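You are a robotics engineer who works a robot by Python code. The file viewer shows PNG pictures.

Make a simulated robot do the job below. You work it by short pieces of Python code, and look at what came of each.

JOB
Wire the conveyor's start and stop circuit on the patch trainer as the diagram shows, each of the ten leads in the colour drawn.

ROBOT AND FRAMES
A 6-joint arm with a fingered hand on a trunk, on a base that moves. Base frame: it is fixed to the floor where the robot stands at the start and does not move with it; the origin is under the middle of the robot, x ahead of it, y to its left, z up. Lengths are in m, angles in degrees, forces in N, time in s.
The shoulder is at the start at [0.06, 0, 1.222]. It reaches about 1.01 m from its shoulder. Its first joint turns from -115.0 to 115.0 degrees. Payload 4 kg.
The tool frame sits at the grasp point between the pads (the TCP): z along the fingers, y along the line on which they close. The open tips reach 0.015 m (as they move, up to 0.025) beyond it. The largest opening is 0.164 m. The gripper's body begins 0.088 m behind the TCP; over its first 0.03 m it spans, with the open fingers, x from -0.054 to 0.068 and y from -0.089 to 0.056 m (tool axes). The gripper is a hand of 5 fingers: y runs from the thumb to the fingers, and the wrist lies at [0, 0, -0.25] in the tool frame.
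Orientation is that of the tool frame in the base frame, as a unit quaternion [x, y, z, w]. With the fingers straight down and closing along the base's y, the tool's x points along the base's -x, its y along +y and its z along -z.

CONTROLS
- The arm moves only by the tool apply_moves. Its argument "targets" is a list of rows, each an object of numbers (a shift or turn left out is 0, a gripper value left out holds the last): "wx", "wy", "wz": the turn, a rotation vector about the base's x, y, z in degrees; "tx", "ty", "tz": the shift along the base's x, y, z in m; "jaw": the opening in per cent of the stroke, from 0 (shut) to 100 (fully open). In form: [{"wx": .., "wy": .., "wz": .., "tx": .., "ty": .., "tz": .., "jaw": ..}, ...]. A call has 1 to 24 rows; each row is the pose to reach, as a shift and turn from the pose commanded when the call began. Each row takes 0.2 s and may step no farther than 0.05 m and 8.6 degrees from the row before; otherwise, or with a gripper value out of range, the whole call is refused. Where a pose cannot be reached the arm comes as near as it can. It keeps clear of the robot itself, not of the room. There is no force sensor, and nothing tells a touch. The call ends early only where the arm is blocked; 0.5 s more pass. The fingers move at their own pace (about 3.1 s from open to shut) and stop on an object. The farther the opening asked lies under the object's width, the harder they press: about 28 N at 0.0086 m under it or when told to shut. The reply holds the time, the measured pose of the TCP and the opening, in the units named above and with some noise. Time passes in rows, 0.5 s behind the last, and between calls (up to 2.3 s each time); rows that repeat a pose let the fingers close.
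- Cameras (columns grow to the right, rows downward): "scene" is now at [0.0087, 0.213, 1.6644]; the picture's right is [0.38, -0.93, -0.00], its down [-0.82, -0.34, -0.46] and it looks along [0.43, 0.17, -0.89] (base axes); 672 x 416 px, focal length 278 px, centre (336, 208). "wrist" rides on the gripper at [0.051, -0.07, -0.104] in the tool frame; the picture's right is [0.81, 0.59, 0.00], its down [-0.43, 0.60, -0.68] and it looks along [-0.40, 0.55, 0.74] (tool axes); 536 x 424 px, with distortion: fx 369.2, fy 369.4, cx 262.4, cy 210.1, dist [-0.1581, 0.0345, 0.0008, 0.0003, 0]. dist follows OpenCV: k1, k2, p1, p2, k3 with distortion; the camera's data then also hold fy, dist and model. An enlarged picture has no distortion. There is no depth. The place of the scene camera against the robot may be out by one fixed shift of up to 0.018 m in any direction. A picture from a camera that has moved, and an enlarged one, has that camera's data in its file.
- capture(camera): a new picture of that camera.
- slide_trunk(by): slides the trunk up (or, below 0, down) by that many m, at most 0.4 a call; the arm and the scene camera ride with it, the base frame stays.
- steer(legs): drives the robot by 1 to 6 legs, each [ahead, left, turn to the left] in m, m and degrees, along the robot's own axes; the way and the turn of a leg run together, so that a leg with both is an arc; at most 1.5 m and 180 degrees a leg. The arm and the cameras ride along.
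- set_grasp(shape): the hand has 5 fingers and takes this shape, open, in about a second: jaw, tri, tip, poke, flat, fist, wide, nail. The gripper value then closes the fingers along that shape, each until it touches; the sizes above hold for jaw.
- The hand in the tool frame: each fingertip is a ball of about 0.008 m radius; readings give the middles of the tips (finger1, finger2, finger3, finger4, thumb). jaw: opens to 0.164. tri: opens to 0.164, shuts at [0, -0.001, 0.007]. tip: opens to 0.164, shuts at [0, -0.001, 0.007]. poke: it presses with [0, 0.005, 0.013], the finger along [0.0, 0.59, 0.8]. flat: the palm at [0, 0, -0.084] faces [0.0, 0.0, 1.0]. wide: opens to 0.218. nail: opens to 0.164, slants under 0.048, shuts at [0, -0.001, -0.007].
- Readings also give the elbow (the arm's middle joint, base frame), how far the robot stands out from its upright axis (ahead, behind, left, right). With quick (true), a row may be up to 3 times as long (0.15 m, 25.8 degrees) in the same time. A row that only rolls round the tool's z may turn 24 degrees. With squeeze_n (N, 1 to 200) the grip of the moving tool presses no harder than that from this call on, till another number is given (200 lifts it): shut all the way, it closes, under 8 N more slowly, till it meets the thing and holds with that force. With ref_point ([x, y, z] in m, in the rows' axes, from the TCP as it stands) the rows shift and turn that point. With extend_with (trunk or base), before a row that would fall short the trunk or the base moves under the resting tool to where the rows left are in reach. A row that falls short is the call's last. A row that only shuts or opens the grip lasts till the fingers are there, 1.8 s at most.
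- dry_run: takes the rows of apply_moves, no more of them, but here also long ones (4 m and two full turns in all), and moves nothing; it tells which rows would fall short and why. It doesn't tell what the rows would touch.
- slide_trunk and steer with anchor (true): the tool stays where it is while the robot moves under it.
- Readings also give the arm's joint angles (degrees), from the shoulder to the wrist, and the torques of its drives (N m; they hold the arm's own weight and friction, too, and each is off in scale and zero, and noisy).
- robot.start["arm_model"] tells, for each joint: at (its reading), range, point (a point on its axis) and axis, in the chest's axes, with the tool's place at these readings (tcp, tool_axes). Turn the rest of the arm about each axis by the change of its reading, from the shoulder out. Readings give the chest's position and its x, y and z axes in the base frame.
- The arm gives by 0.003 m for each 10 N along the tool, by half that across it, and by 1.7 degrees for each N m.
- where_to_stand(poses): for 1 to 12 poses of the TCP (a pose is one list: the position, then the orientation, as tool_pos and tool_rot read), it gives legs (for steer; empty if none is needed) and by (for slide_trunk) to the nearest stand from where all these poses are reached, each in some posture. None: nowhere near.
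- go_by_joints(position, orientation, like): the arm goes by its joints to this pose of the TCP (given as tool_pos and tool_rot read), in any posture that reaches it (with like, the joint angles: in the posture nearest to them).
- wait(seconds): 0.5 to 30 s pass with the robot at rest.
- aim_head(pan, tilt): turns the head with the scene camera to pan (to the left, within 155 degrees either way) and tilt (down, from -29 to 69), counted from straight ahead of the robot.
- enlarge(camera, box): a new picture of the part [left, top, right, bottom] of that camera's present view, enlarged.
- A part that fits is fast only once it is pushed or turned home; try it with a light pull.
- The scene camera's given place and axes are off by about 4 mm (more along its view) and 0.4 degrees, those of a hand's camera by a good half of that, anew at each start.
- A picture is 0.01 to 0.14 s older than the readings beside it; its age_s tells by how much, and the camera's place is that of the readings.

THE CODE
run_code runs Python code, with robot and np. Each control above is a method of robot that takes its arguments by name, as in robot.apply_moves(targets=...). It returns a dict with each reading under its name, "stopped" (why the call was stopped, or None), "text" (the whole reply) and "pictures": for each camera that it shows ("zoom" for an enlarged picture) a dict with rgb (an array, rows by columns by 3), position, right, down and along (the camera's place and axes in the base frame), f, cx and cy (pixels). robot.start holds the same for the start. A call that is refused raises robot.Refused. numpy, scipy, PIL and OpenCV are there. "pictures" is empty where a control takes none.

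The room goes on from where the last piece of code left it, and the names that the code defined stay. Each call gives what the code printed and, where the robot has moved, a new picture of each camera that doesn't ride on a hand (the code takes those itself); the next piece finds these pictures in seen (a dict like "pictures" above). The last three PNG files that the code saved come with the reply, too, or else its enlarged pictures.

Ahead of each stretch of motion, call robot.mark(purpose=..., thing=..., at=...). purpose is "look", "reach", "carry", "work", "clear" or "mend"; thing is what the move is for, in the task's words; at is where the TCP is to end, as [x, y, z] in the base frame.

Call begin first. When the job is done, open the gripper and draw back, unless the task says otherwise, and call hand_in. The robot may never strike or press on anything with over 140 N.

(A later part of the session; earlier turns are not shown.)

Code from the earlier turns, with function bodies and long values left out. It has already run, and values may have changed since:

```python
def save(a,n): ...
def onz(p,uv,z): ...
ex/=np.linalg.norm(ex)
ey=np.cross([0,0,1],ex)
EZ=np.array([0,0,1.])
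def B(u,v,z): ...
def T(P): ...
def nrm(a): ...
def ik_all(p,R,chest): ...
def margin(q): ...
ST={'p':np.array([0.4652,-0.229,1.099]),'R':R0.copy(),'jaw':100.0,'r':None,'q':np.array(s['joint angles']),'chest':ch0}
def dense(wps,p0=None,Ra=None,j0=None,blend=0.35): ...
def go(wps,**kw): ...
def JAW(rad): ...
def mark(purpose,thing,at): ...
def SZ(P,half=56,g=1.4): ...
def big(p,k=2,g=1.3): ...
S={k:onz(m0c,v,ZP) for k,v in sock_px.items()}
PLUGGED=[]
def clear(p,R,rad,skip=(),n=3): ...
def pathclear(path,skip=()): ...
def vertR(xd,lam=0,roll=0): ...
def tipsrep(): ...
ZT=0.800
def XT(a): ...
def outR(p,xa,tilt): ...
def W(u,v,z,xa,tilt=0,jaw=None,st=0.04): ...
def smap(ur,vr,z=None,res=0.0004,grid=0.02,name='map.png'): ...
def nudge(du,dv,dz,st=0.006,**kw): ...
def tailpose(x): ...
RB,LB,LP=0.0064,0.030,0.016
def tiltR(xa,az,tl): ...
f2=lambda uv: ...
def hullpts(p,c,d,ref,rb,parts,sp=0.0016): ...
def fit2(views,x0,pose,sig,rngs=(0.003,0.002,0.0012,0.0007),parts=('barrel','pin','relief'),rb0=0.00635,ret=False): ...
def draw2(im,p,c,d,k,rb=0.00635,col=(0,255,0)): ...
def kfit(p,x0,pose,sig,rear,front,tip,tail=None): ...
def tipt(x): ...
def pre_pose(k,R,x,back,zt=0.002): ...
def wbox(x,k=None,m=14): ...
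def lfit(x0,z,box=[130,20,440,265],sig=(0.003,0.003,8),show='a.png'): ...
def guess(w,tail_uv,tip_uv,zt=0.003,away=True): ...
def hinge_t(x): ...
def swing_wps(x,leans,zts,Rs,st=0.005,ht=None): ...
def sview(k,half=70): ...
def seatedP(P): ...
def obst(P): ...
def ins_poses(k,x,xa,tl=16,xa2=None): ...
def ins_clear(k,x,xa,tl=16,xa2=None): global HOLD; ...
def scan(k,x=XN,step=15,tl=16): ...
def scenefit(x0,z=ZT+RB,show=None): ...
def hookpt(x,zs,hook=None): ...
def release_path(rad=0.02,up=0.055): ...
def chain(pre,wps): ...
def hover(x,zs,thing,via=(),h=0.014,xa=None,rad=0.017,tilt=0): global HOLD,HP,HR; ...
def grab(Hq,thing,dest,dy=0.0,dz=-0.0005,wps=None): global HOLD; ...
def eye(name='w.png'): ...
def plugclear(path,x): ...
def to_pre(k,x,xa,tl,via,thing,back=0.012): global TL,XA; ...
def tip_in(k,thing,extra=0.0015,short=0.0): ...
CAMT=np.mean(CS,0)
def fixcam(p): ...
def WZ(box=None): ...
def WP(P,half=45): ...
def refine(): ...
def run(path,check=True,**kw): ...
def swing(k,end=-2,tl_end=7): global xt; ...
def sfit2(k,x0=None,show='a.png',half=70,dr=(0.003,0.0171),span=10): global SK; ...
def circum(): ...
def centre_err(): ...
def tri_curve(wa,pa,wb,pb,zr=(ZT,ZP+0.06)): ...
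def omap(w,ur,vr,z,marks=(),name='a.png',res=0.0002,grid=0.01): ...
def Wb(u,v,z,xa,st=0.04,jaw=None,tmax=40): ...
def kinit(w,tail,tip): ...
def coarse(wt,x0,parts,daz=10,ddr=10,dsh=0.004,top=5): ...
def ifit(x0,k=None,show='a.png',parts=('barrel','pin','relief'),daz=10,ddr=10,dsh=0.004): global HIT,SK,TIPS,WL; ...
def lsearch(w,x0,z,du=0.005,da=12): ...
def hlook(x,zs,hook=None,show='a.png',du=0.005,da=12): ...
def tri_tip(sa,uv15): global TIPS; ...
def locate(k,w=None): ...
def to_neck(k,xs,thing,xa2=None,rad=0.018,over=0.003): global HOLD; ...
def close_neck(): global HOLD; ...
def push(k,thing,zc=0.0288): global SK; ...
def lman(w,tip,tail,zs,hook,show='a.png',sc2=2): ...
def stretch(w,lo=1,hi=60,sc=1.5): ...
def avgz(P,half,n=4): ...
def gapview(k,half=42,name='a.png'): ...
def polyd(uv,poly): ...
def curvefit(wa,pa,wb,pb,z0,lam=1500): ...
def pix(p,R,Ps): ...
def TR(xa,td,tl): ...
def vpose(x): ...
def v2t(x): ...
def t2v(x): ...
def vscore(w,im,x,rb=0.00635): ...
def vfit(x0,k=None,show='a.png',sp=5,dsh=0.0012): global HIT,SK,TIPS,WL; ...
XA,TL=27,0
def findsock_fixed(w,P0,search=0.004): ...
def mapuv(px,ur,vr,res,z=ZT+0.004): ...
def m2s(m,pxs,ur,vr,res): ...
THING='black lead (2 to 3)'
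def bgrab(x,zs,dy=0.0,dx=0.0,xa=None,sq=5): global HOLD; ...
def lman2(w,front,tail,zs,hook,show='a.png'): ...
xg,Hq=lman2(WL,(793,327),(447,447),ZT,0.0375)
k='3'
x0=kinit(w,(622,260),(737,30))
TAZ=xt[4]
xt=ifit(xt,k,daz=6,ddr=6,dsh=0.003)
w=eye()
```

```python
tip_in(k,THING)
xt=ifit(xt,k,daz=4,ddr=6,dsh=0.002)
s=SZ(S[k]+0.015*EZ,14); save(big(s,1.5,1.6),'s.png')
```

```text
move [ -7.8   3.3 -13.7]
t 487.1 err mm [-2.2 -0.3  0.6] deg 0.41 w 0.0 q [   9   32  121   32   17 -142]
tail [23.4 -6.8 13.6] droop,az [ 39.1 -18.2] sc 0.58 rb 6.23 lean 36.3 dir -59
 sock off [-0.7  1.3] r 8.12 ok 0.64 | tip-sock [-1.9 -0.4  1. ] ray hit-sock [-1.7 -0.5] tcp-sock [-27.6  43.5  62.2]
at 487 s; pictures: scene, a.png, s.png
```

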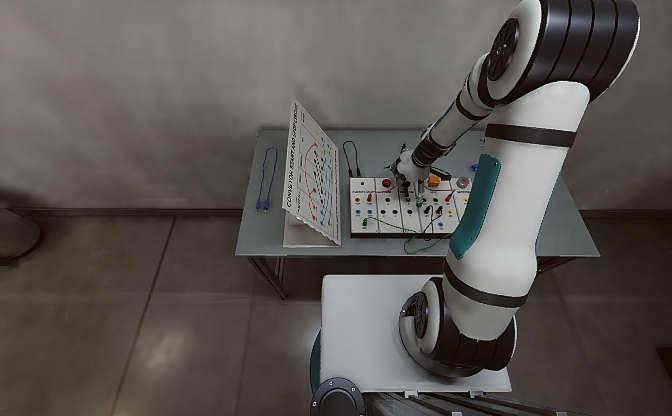

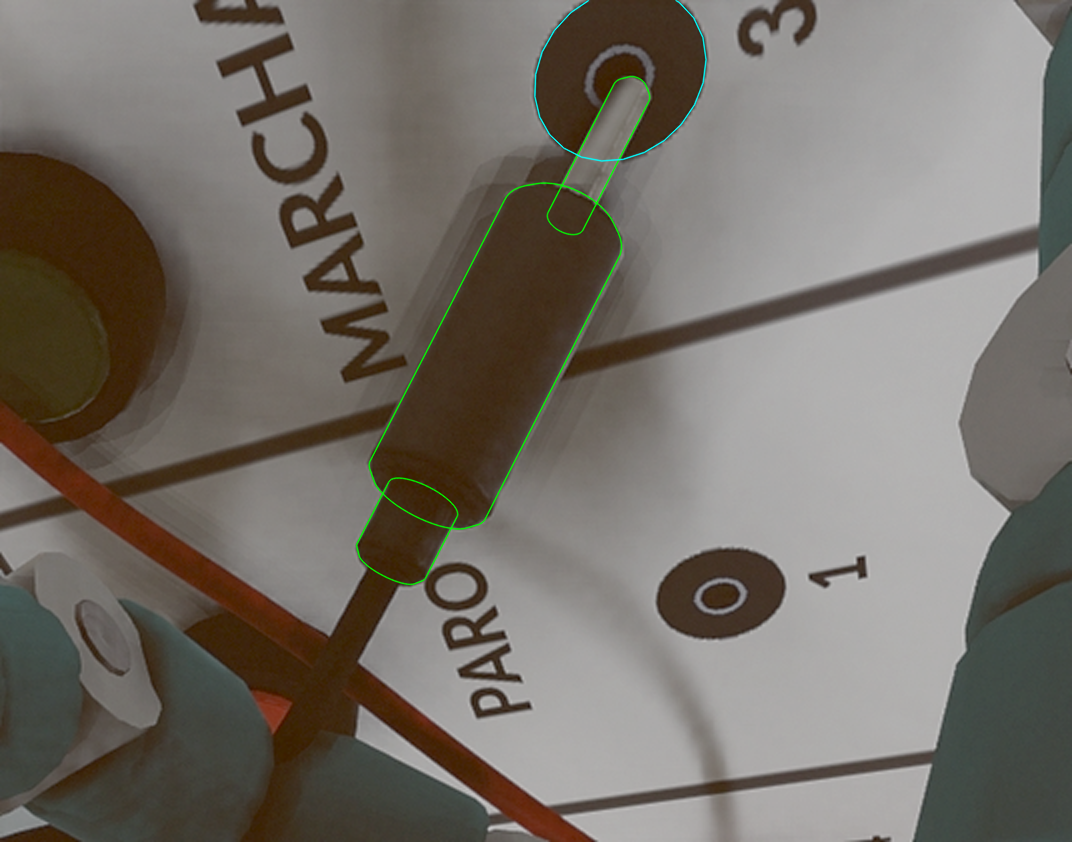

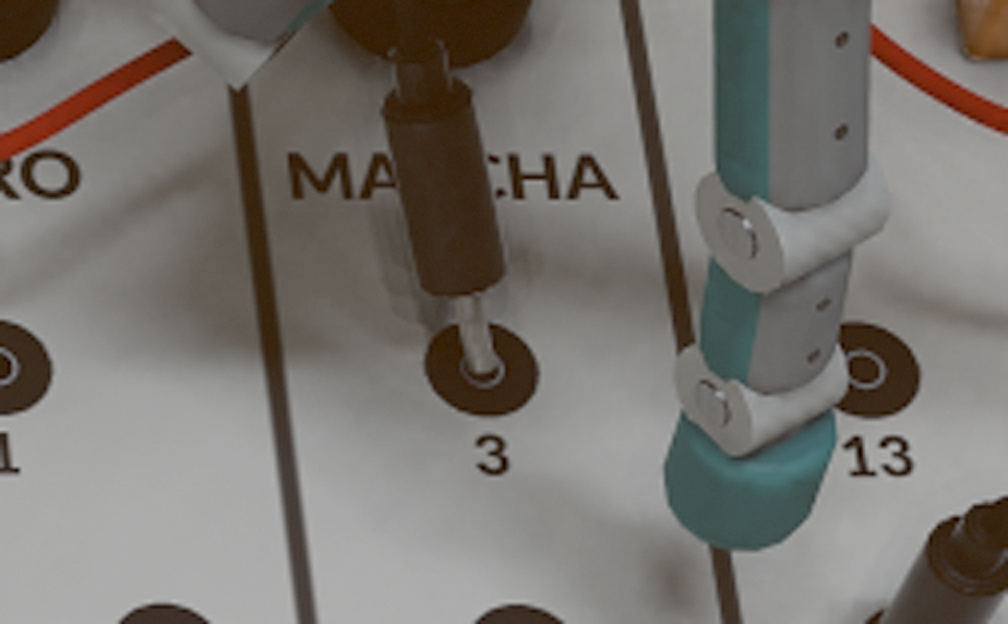

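```python
def swing2(k,nud=None,dray=0.0,end=0,tl_end=7,zend=0.0065):
    global xt
    xt=xt.copy(); xt[:3]+=dray*0.001*nrm(tipt(xt)-CAMT)
    le0=np.degrees(np.arccos(-(ST['Rm']@tailpose(xt)[1])[2])); f=np.linspace(0,1,6)[1:]
    wps=swing_wps(xt,le0+(end-le0)*f,-0.0007-(zend-0.0007)*f**1.2,[tiltR(XA,TAZ,TL+(tl_end-TL)*a) for a in f],st=0.005)
    if nud is not None: wps=[(ST['p']+0.001*(nud[0]*ex+nud[1]*ey+nud[2]*EZ),ST['R'],None,0.003)]+wps
    print([np.round(1000*(T(w[0])-T(ST['p'])),1).tolist() for w in wps]); mark('work',THING,wps[-1][0])
    go(wps)
swing2(k,(1.4,0.3,-2.0),dray=-1.5)
xs=sfit2(k,dr=(0.001,0.0171),span=12)
s=SZ(S[k]+0.015*EZ,14); save(big(s,1.5,1.6),'s.png')
```

```text
[[1.4, 0.3, -2.0], [3.4, -3.1, -1.4], [5.7, -6.9, -0.8], [8.2, -10.9, -1.0], [10.7, -15.0, -2.0], [13.4, -19.3, -3.8]]
t 488.8 err mm [-0.6 -0.1  0.4] deg 0.41 w 0.0 q [   8   33  119   11   22 -121]
depth 4.3 lean [-1.9 -3.8] sc 1.31 r 8.17 ok 0.65 | rear-sock [ 1.5  3.  41.5] tcp-sock [-11.5  25.5  58.2] neck in tool [25.8 -8.2  9.9]
at 490 s; pictures: scene, a.png, s.png
```

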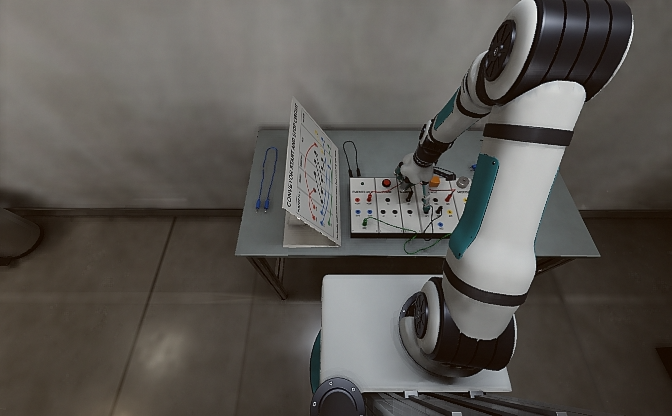

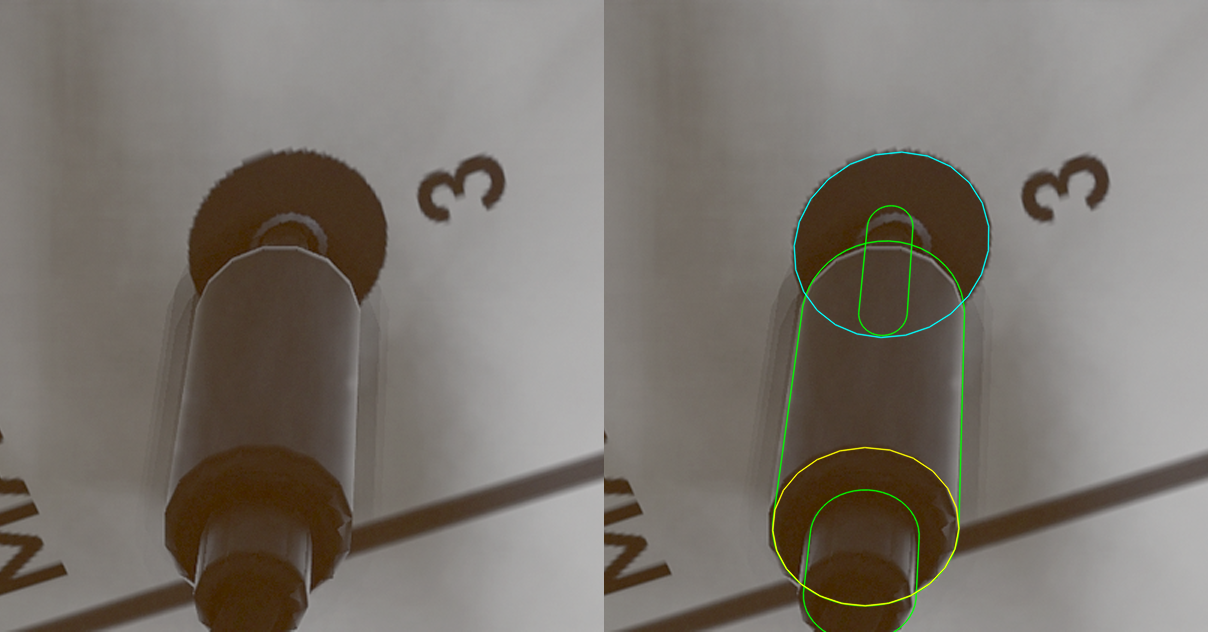

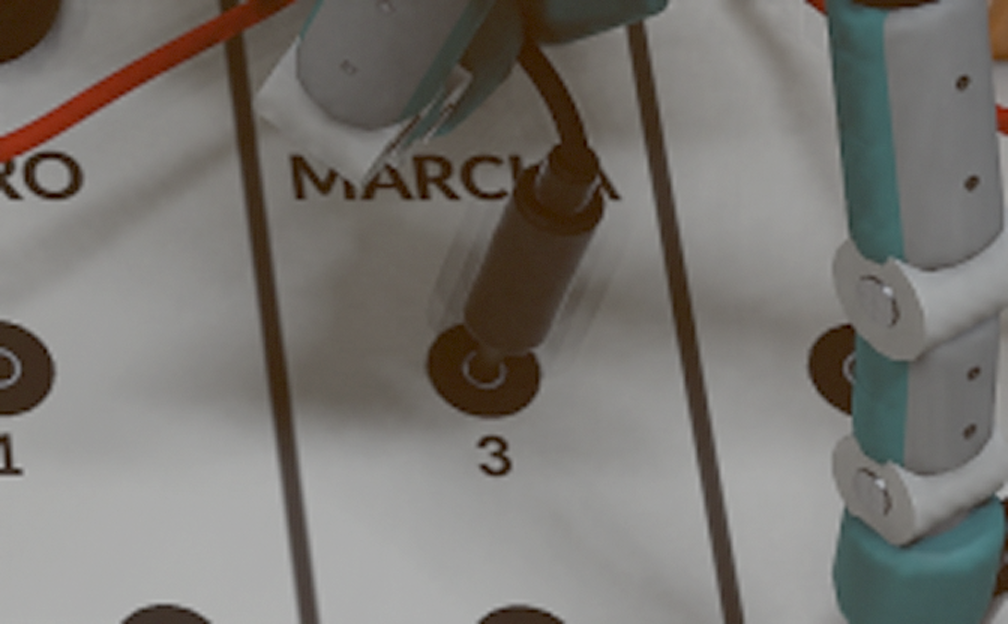

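```python
to_neck(k,xs,THING,over=-0.002)
xs=sfit2(k,dr=(0.002,0.008)); w=eye()
```

```text
t 491.0 err mm [ 0.4 -0.3  0.3] deg 0.49 w 0.0199 q [   8   35  119    0   26 -110]
depth 3.4 lean [-6.5 -4.6] sc 1.11 r 8.20 ok 0.69 | rear-sock [ 5.1  3.6 42.2] tcp-sock [-1.4  1.3 46.5] neck in tool [-1.1 -7.4  0.6]
at 492 s; pictures: scene, a.png, w.png
```

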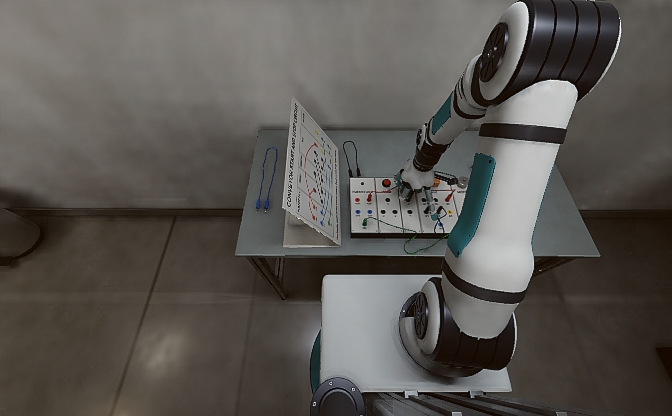

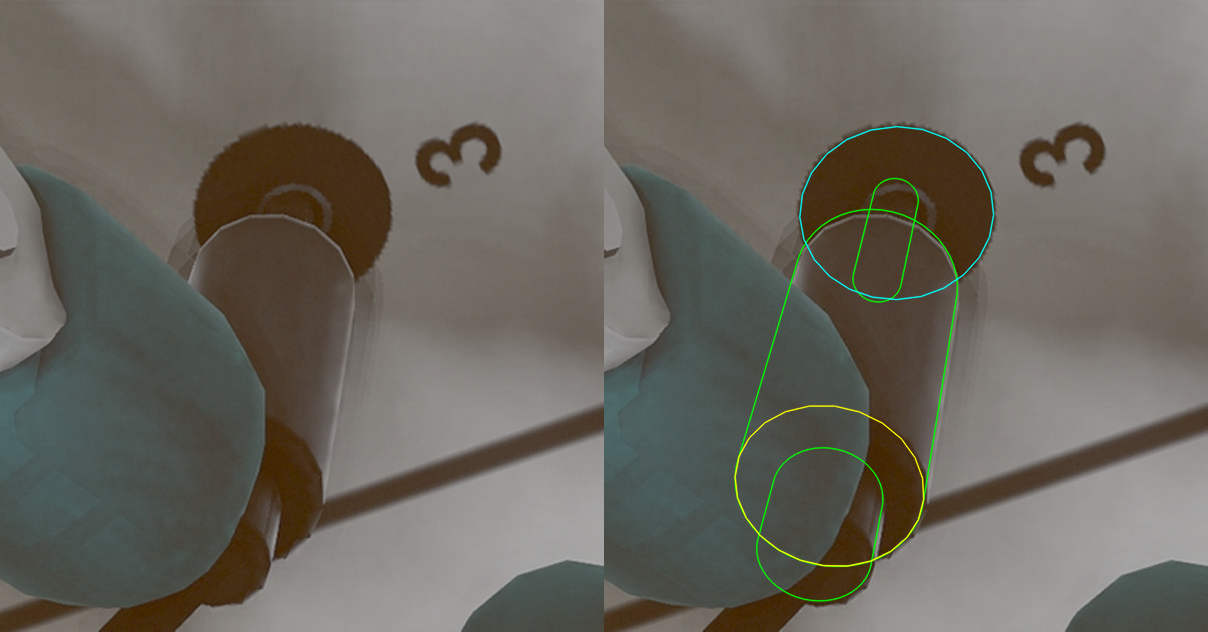

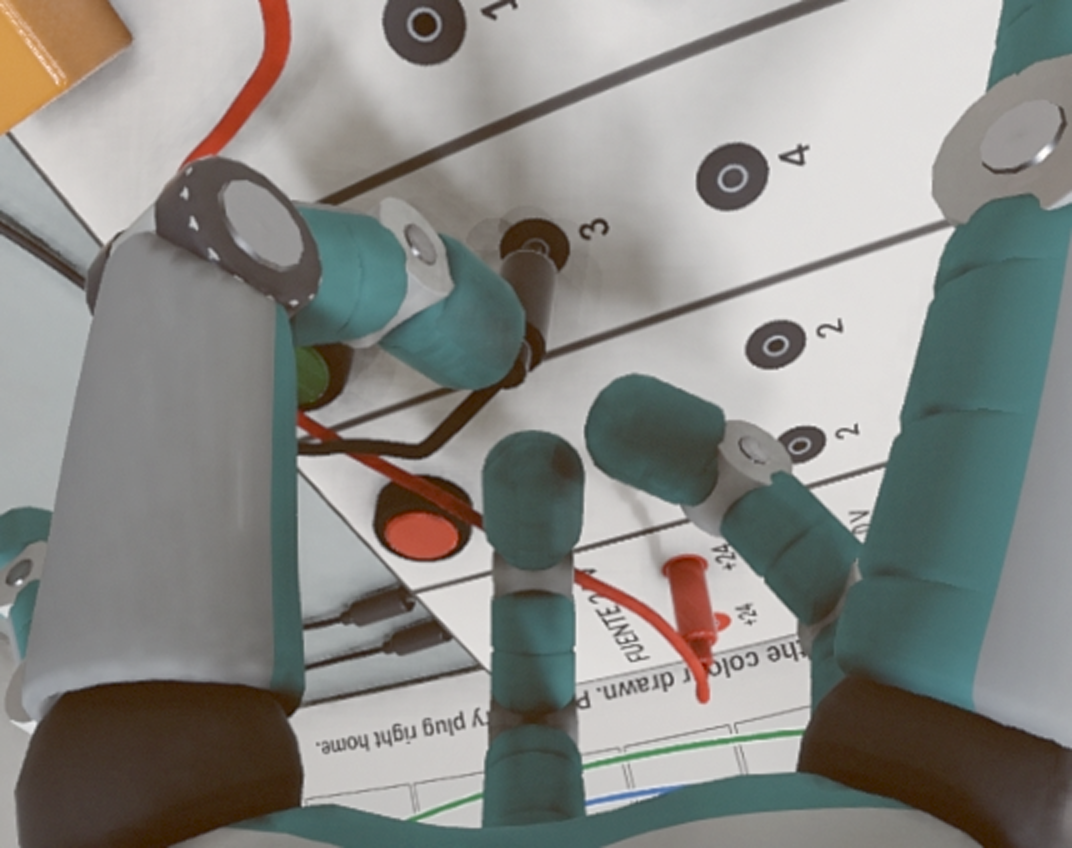

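```python
def seat(k,shrink=0.75):
    global NK
    NK=NK*shrink; close_neck(); e=centre_err(); c,r,z=circum()
    if r>0.0125 or np.linalg.norm(c)>0.004: print('GRIP ODD'); return False
    zc=0.0288 if z>-0.0062 else 0.0268
    push(k,THING,zc); e=centre_err(); ez=ST['pm'][2]-ST['p'][2]
    if ez<0.0038: nudge(0,0,-(5.5-1000*ez),st=0.003); e=centre_err()
    gapview(k); return True
seat(k); w=eye()
```

```text
t 494.1 err mm [-0.1 -0.9 -0.4] deg 0.50 w 0.0017 q [   8   35  118    0   26 -111]
cup [-4.2 -0.3] r 9.5 z -7.2 off socket [2.7 6.6] height 44.5
GRIP ODD
at 495 s; pictures: scene, w.png
```

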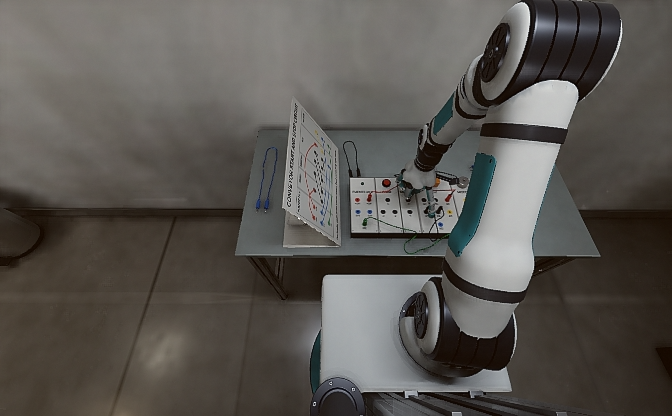

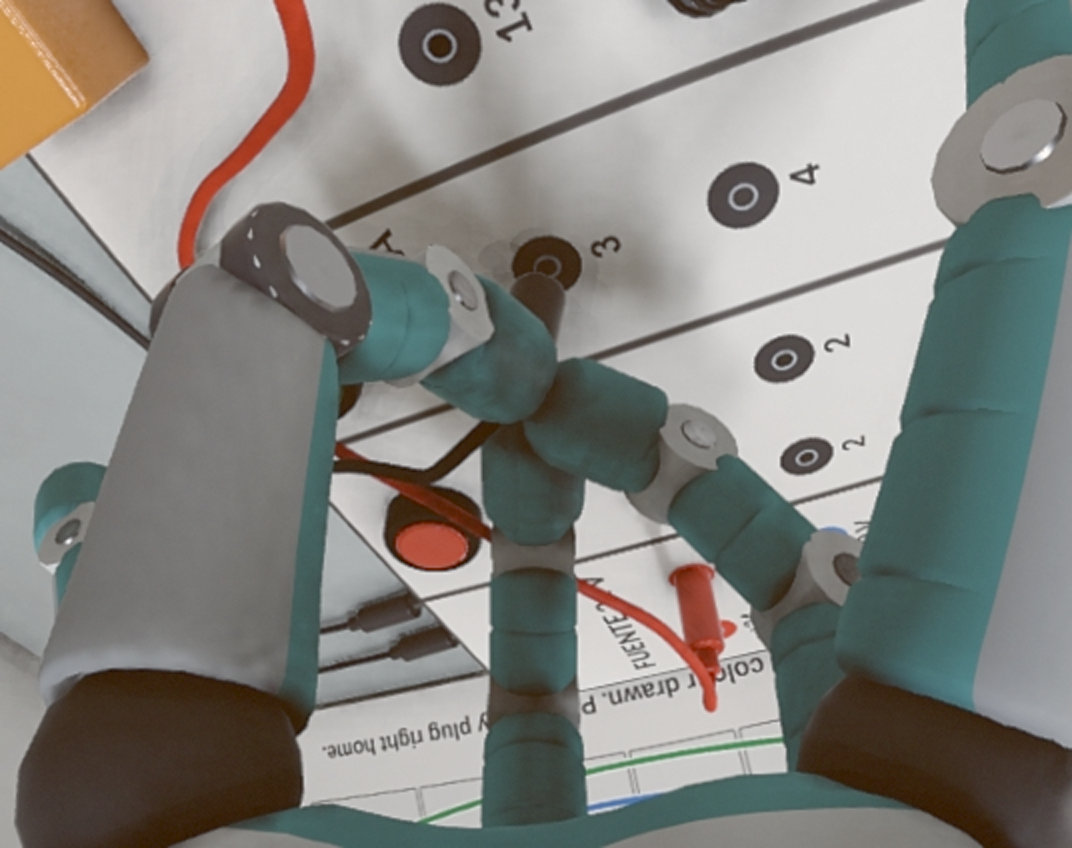

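```python
tipsrep(); t=ST['tips'][[1,2,4]]; print(np.round(1000*t,1),[round(1000*np.linalg.norm(t[i]-t[j]),1) for i,j in((0,1),(1,2),(0,2))])
xs=sfit2(k,dr=(0.002,0.008))
```

```text
tips r [114.7   6.1  11.4 116.4   9. ] az [ -17.6   50.3  130.  -162.   -91.3] z [-6.4 -7.9 -6.7 -9.3 -6.9] tcp [0.1659 0.0099 0.889 ] tq [-0.74, -25.34, -0.46, -4.94]
[[ 3.9  4.7 -7.9]
 [-7.3  8.7 -6.7]
 [-0.2 -9.  -6.9]] [np.float64(12.0), np.float64(19.1), np.float64(14.3)]
depth 1.9 lean [-5.9 -7.1] sc 0.82 r 8.15 ok 0.72 | rear-sock [ 4.8  5.8 43.5] tcp-sock [ 2.7  2.6 44.5] neck in tool [-3.  -3.3 -2.7]
at 495 s; pictures: a.png
```

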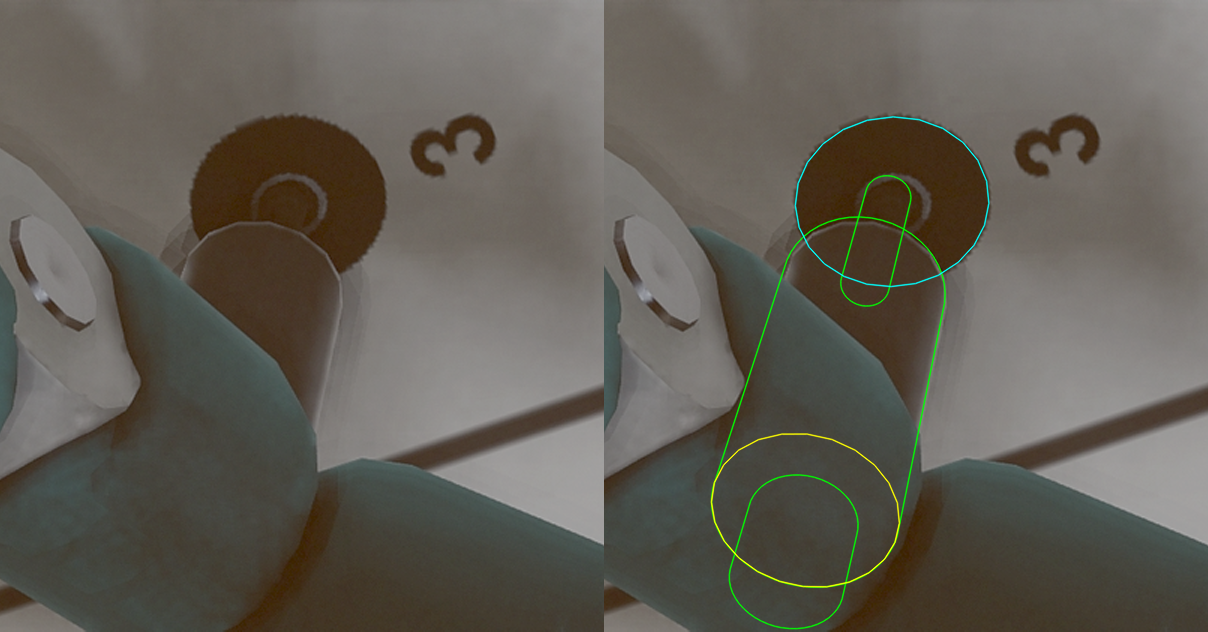

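```python
push(k,THING,0.0275); e=centre_err(); tipsrep(); gapview(k,name='s.png'); xs=sfit2(k,dr=(0.006,0.0171),span=5)
```

```text
cup [-4.2 -0.3] r 9.5 z -7.2 off socket [2.1 6.7] height 44.5
t 497.2 err mm [-1.2 -0.8  3.6] deg 0.30 w 0.0017 q [   8   37  119    0   24 -111]
cup [-4.4 -0.4] r 9.6 z -7.3 off socket [-1.1  0.3] height 31.1
tips r [ 95.2   6.4  11.2 105.2   9. ] az [ -18.    59.8  126.7 -162.1  -91.3] z [ 5.3 -9.5 -5.5 -0.5 -6.9] tcp [0.1627 0.0032 0.8756] tq [-1.1, -19.28, -0.47, -2.95]
[-0.7 -0.2  0. ] 0.008026297400024293 0.6944444444444444
depth 18.7 lean [-3.7  4.7] sc 0.89 r 8.02 ok 0.68 | rear-sock [ 1.9 -2.5 27.1] tcp-sock [ 0.4 -3.5 31.1] neck in tool [-0.3 -1.8  0.3]
at 498 s; pictures: scene, s.png, a.png
```

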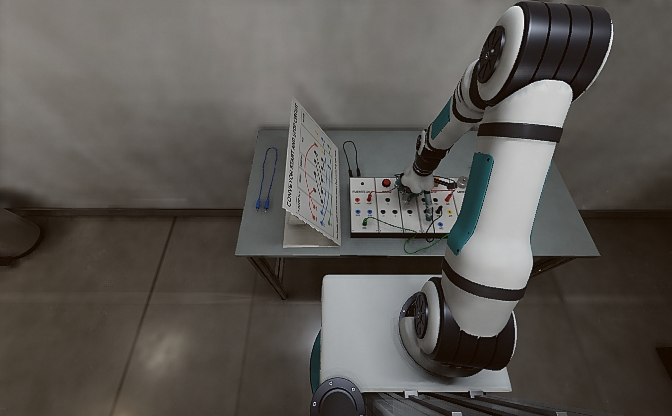

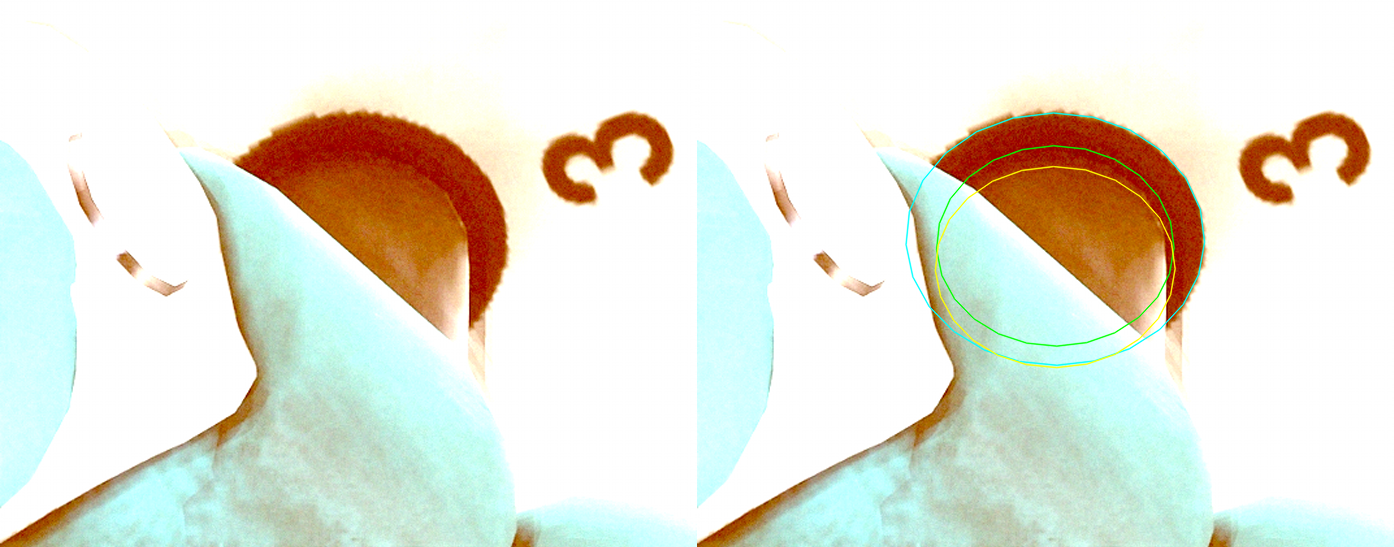

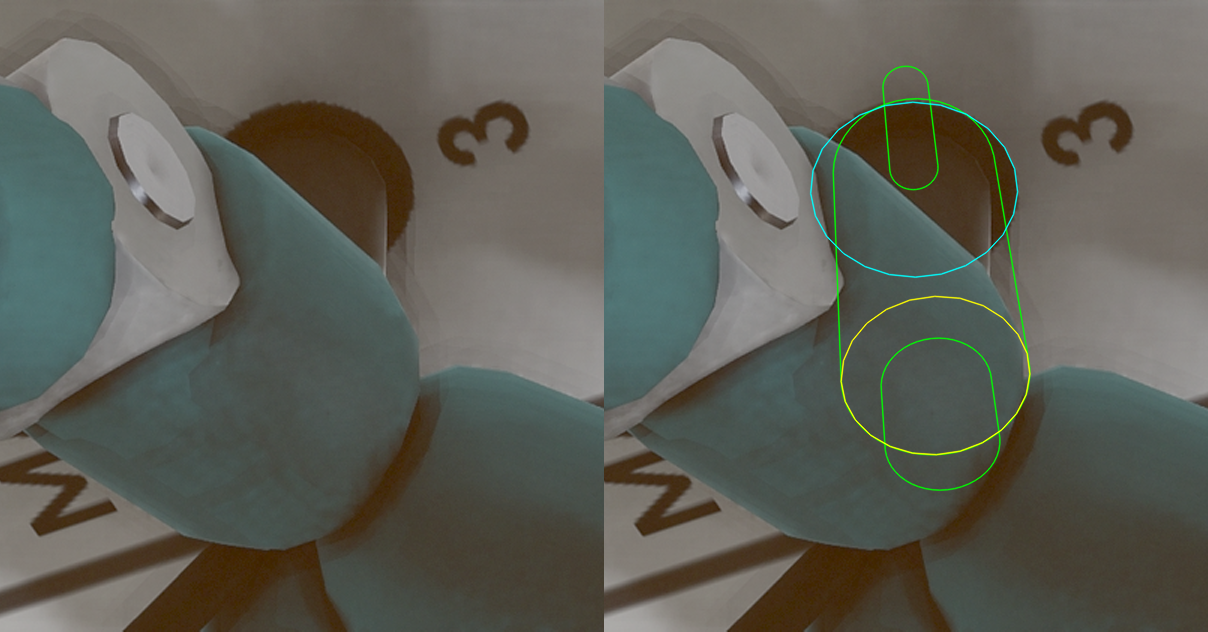

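```python
PLUGGED.append(k); HOLD=False
pre=release_path(rad=0.018); p0=pre[-1][0]; R0=pre[-1][1]
path=chain(pre,[(p0+0.02*EZ,R0,None,0.012),(p0+0.06*EZ,R0,None,0.03),W(0.175,0.10,0.99,190,0,JAW(0.017)),W(0.175,0.20,0.96,100,0)])
print(len(path),pathclear(path[5:]))
mark('clear',THING,p0+0.06*EZ); run(path[:7]); mark('reach',THING,B(0.172,0.235,0.803)); run(path[7:])
w=eye(); W_prev=WZ()
m=smap((-0.06,0.40),(-0.05,0.40),res=0.0005)
```

```text
30 [((0.0401, 'plug 3', 'tip126'), 0), ((0.0478, 'plug 3', 'tip54'), 1)]
t 499.6 err mm [ 0.2 -2.  -1.3] deg 0.19 w 0.0203 q [   8   28  120    0   33 -104]
t 504.7 err mm [-1.6 -0.7 -1.9] deg 0.14 w 0.0189 q [ 7 49 78  0 53 74]
at 505 s; pictures: scene, w.png, map.png
```

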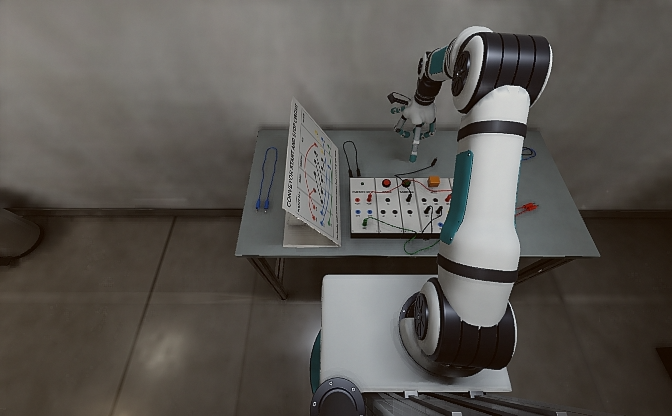

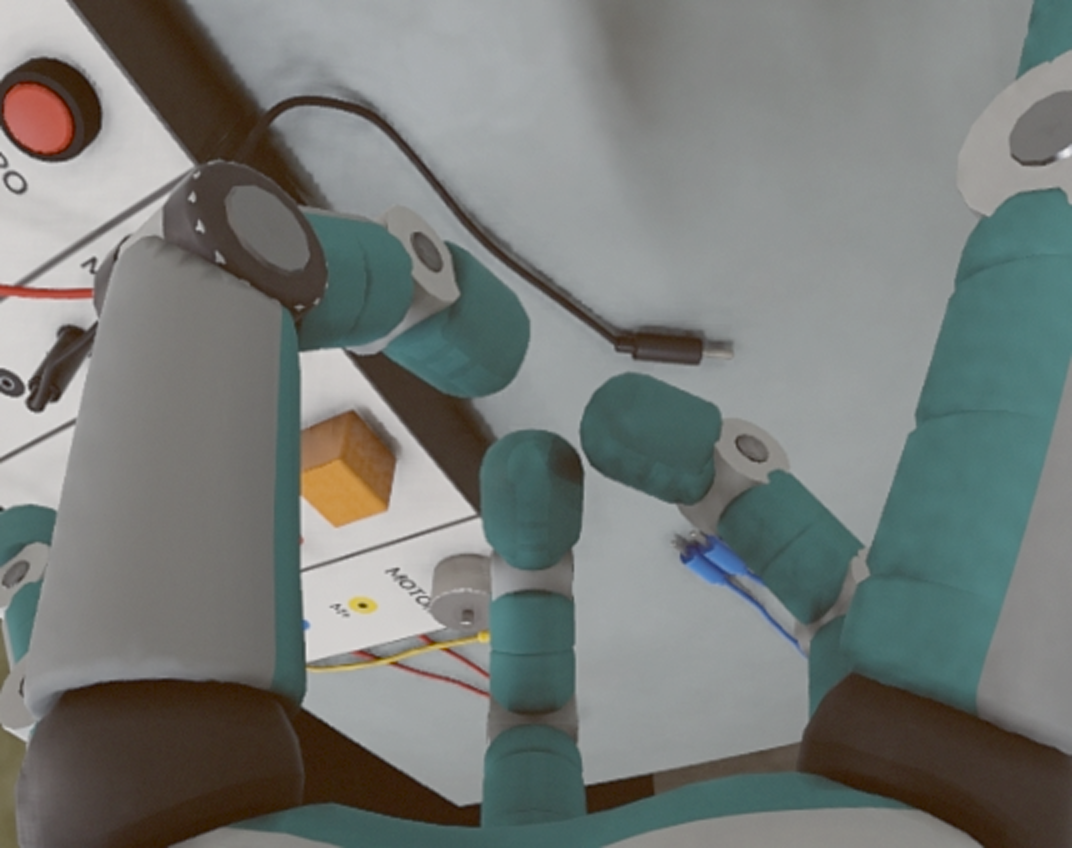

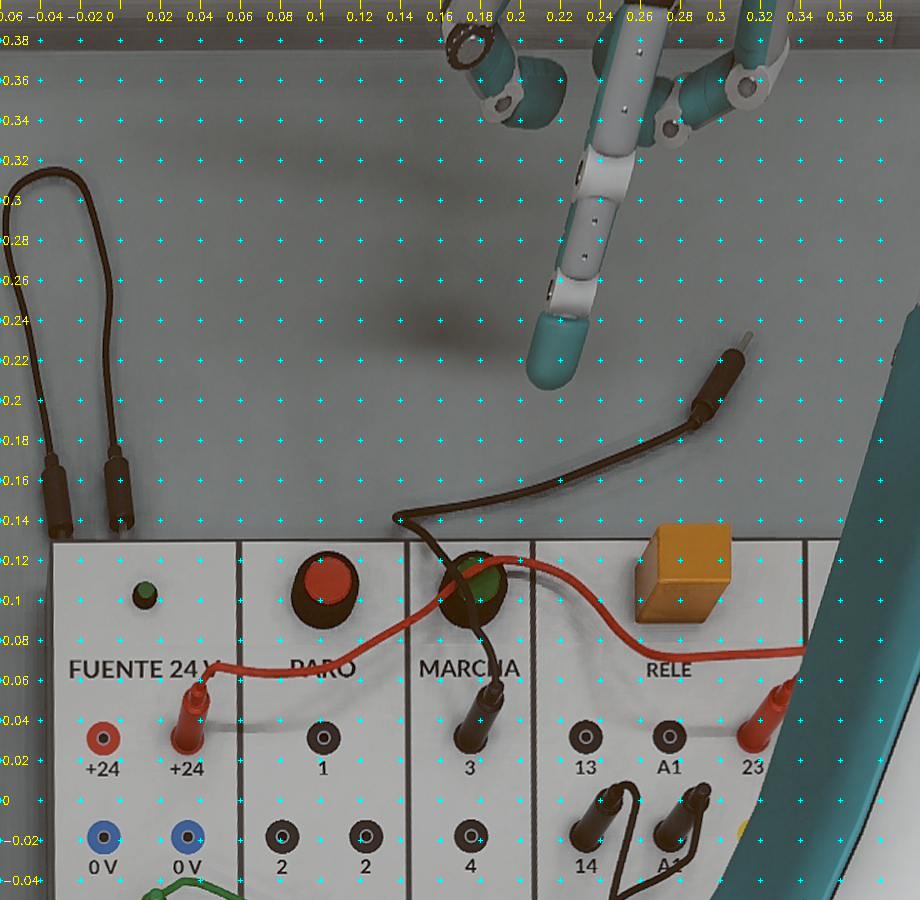

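```python
w=WP(B(0.27,0.185,0.805),55); W1=w; s=SZ(B(0.27,0.185,0.805),16); S1=s
save(big(w,2,1.6),'w.png'); save(big(s,2,1.8),'s.png')
```

```text
at 505 s; pictures: w.png, s.png
```

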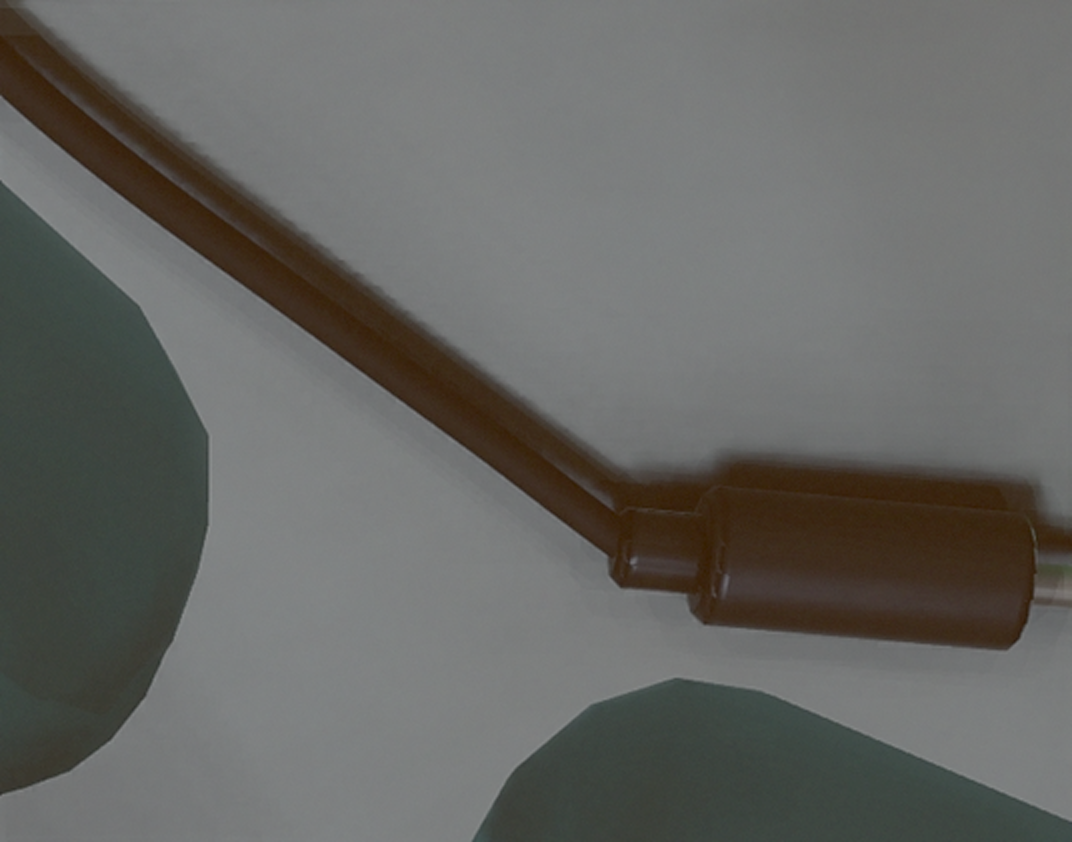

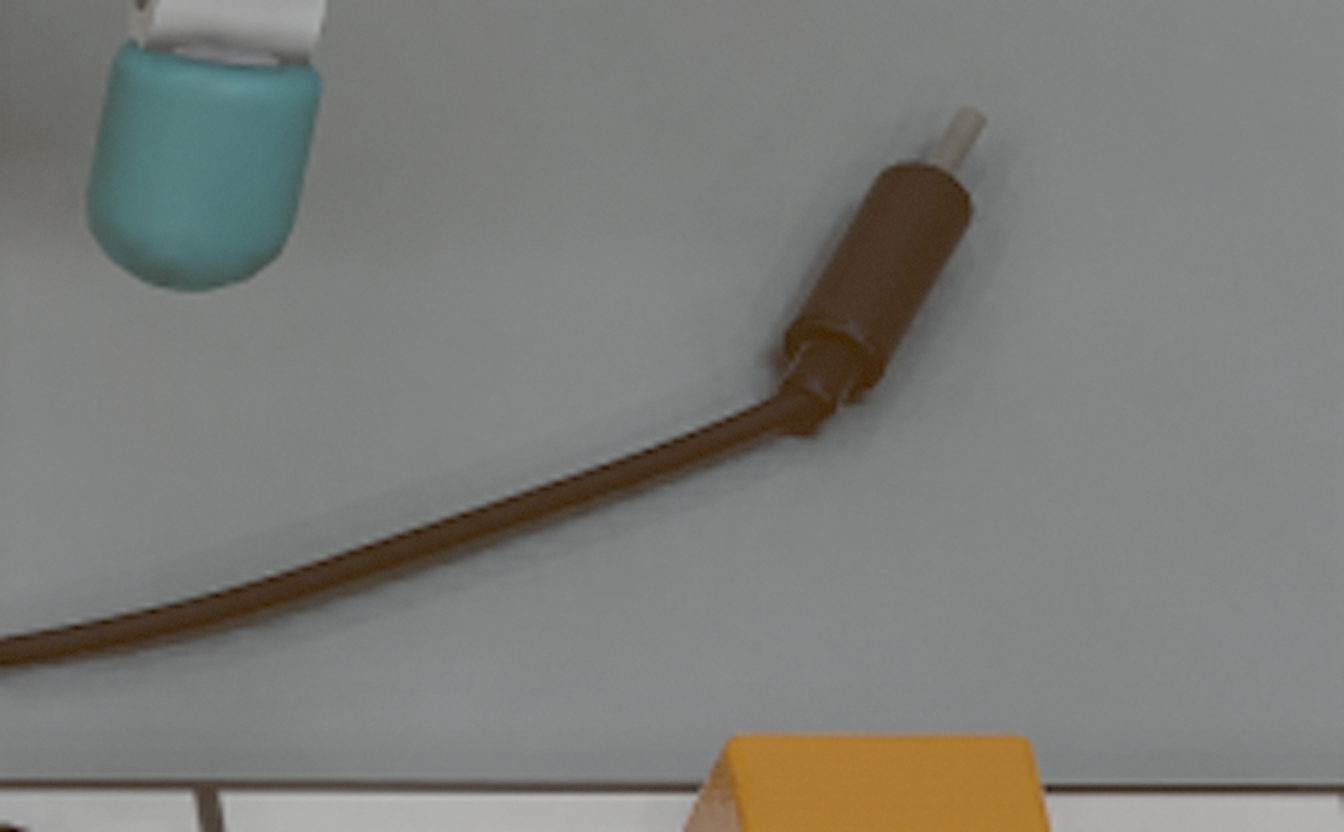

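```python
def cordpt(w,tail,pts,zs,hook,zc=0.0045):
    P=[onz(w,f2(tail),zs+RB)]+[onz(w,f2(p),zs+zc) for p in pts]; s=0.0077+np.r_[0,np.cumsum(np.linalg.norm(np.diff(P,axis=0),axis=1))]; P=np.array(P)
    H=np.array([np.interp(hook,s,P[:,i]) for i in range(3)]); d=np.array([np.interp(hook-0.006,s,P[:,i])-np.interp(hook+0.006,s,P[:,i]) for i in range(3)]); H[2]=zs+0.003
    a=np.degrees(np.arctan2(d@ey,d@ex)); print('hook',np.round(T(H),4),'cord dir %.0f'%a,'s',np.round(s*1000),'in tool',np.round(1000*ST['Rm'].T@(H-ST['pm']),1)); return H,a
def hover2(H,xa,thing,via=(),h=0.016,rad=0.017,tilt=0,zs=ZT):
    global HOLD
    HOLD=False; R=outR(H,xa,tilt); path=dense(list(via)+[(H+0.06*EZ,R,JAW(rad),0.04),(H+h*EZ,R,None,0.018)]); pc=pathclear(path)
    print(len(path),pc,clear(H,R,rad,skip=('bench',) if zs<0.81 else('box',)))
    if pc[0][0][0]<0.002: raise RuntimeError('tight')
    mark('reach',thing,H); run(path)
H,a=cordpt(W1,(617,546),[(480,440),(350,345),(200,230),(50,112)],ZT,0.0375)
hover2(H,a+5,THING,via=[W(0.235,0.19,0.91,50,0)])
w=WP(H+0.022*XT(a),150); WL=w; save(big(w,2,1.8),'w.png')
```

```text
hook [0.2577 0.1751 0.803 ] cord dir 24 s [ 8. 24. 40. 58. 75.] in tool [-38.2  78.5 155.3]
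12 [((0.004, 'bench', 'tip54'), 11), ((0.0176, 'relay', 'f126'), 10)] [(0.0046, 'box', 'f126'), (0.0176, 'relay', 'f126'), (0.057, 'marcha', 'f198')]
t 507.5 err mm [-0.8  0.1 -0.1] deg 0.45 w 0.0189 q [ 14  62  76  -1  41 138]
at 507 s; pictures: scene, w.png
```

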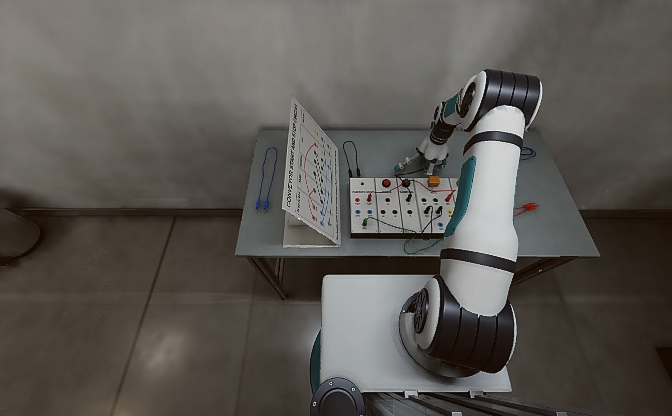

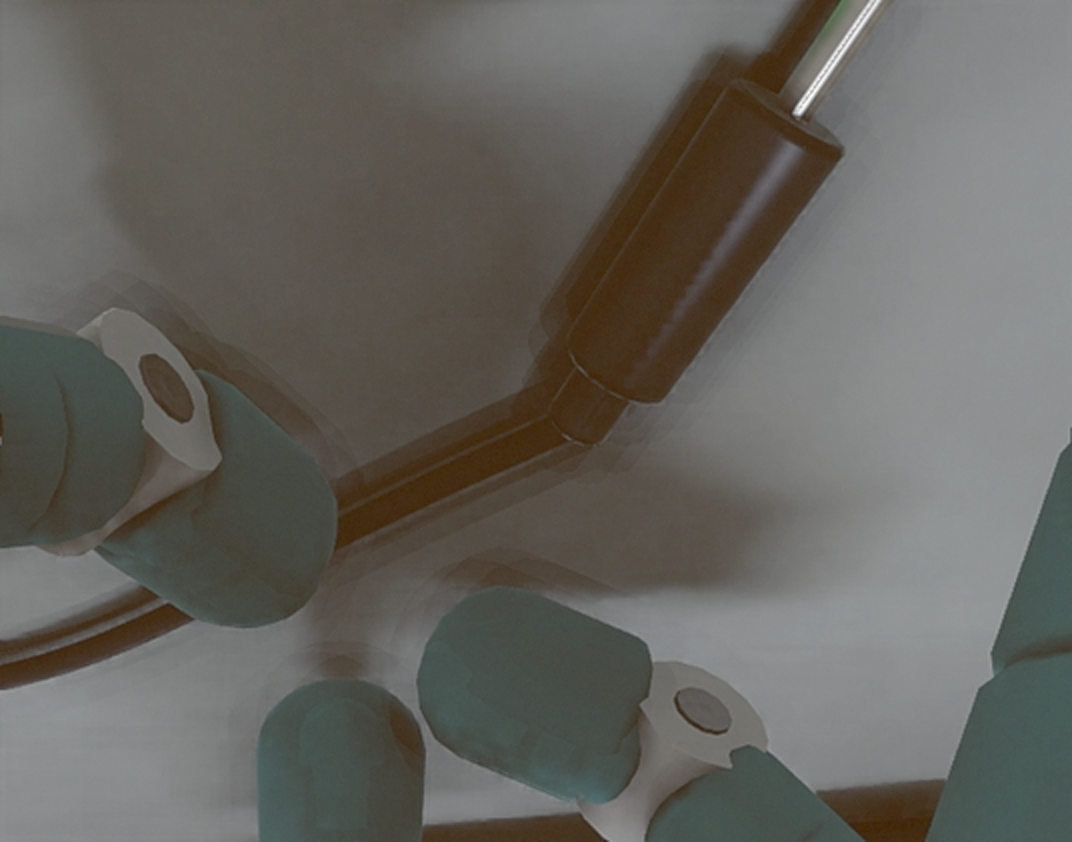

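```python
H,a=cordpt(WL,(578,420),[(480,463),(400,502),(340,533),(160,618)],ZT,0.0375)
k='2L'
grab(H,THING,S[k]+0.045*EZ,dy=0.0005,dz=-0.001,wps=[W(0.245,0.18,0.91,45,0,st=0.03),W(0.20,0.18,0.975,105,0)])
w=eye()
```

```text
hook [0.258  0.1759 0.803 ] cord dir 24 s [ 8. 20. 31. 39. 66.] in tool [ 1.2 -0.2 16. ]
t 509.6 err mm [-0.1  0.2  1.4] deg 0.44 w 0.0001 q [ 14  64  75  -1  41 138]
tips r [117.6   8.8   6.5 117.5   9.1] az [ -17.7   45.9  136.2 -162.1  -87.5] z [ -9.7  -5.6  -5.  -11.3  -3.2] tcp [0.259  0.1756 0.8034] tq [-1.0, -35.15, -0.17, -7.33]
t 513.3 err mm [-2.1 -0.7 -1.1] deg 0.42 w 0.0001 q [ 9 45 83  0 52 66]
at 515 s; pictures: scene, w.png
```

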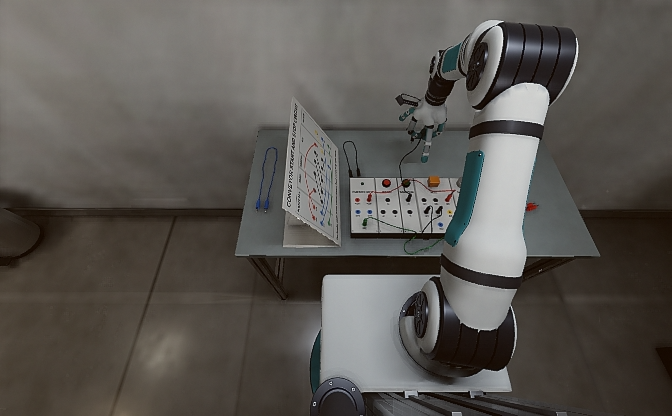

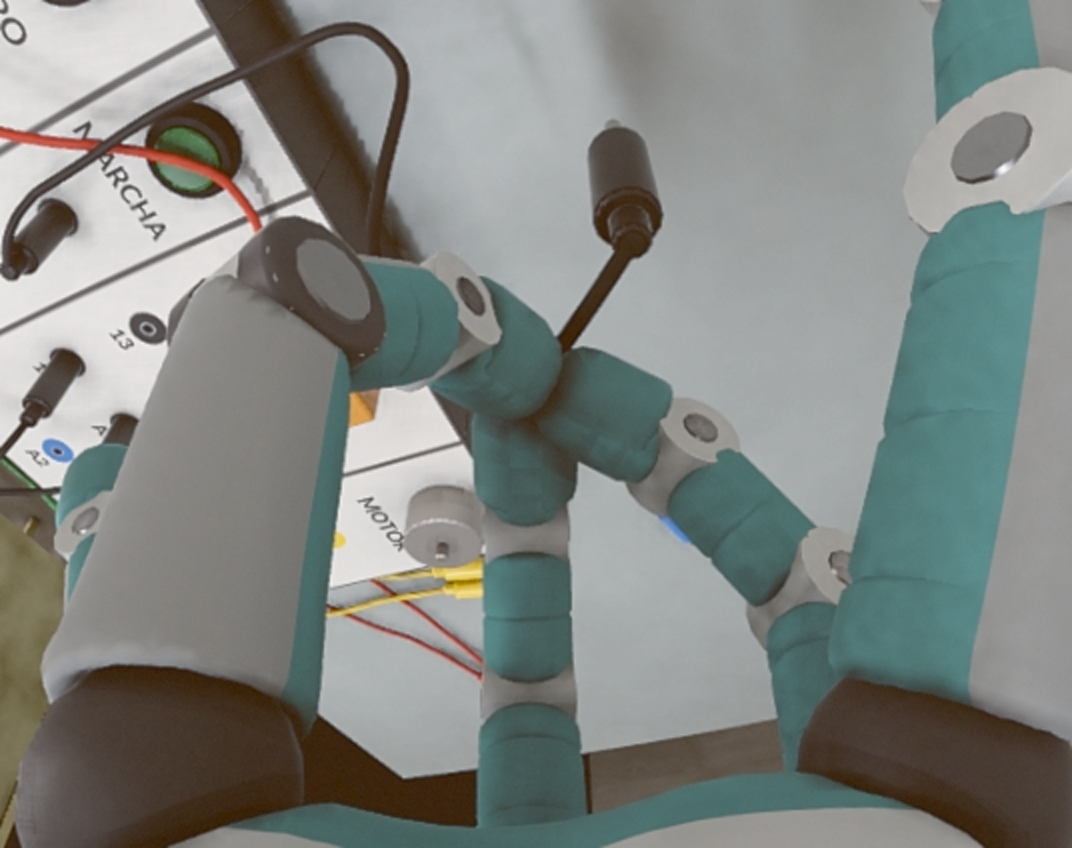

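```python
g=guess(w,f2((632,238)),f2((613,126)),0.010,True); print(np.round(g,3))
xt=vfit(g,sp=6,dsh=0.0018)
def vclear(k,x,xa):
    global HOLD
    h0=HOLD; R=vertR(XT(xa)); res=[]; mg=99
    for i,(p,rad,hold) in enumerate([(S[k]-R@tipt(x)-0.009*EZ,0.008,True),(S[k]-R@tipt(x)-0.009*EZ,0.018,False),(S[k]+0.045*EZ,0.019,False),(S[k]+0.031*EZ,0.009,True),(S[k]+0.031*EZ,0.009,False),(S[k]+0.036*EZ,0.018,False)]):
        HOLD=hold; res+=[(c[0],c[1],c[2],i) for c in clear(p,R,rad,n=2)]; mg=min(mg,max([margin(q) for q in ik_all(p,R,ST['chest'])]+[-99]))
    HOLD=h0; return sorted(res)[0],round(mg)
for xa in range(200,311,10): print(xa,vclear(k,xt,xa))
```

```text
[ 0.028 -0.011  0.01  88.053 42.119]
tail [ 27.6 -10.2  10. ] droop,az [ 88.7 103.4] sc 1.41 lean 1.4 dir 11
200 ((-0.0039, 'plug PEL', 'f-18', 3), 19)
210 ((0.0054, 'plug PEL', 'f-18', 3), 19)
220 ((-0.0031, 'plug 3', 'tip198', 3), 19)
230 ((-0.0052, 'plug 3', 'tip198', 3), 19)
240 ((0.0097, 'plug 3', 'tip198', 3), 19)
250 ((0.016, 'box', 'tip54', 3), 19)
260 ((0.016, 'box', 'tip54', 3), 19)
270 ((0.0063, 'paro', 'tip198', 3), 19)
280 ((0.0037, 'paro', 'tip198', 3), 19)
290 ((0.0095, 'paro', 'tip198', 3), 19)
300 ((0.016, 'box', 'tip54', 3), 19)
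310 ((0.016, 'box', 'tip54', 3), 19)
at 516 s; pictures: a.png
```

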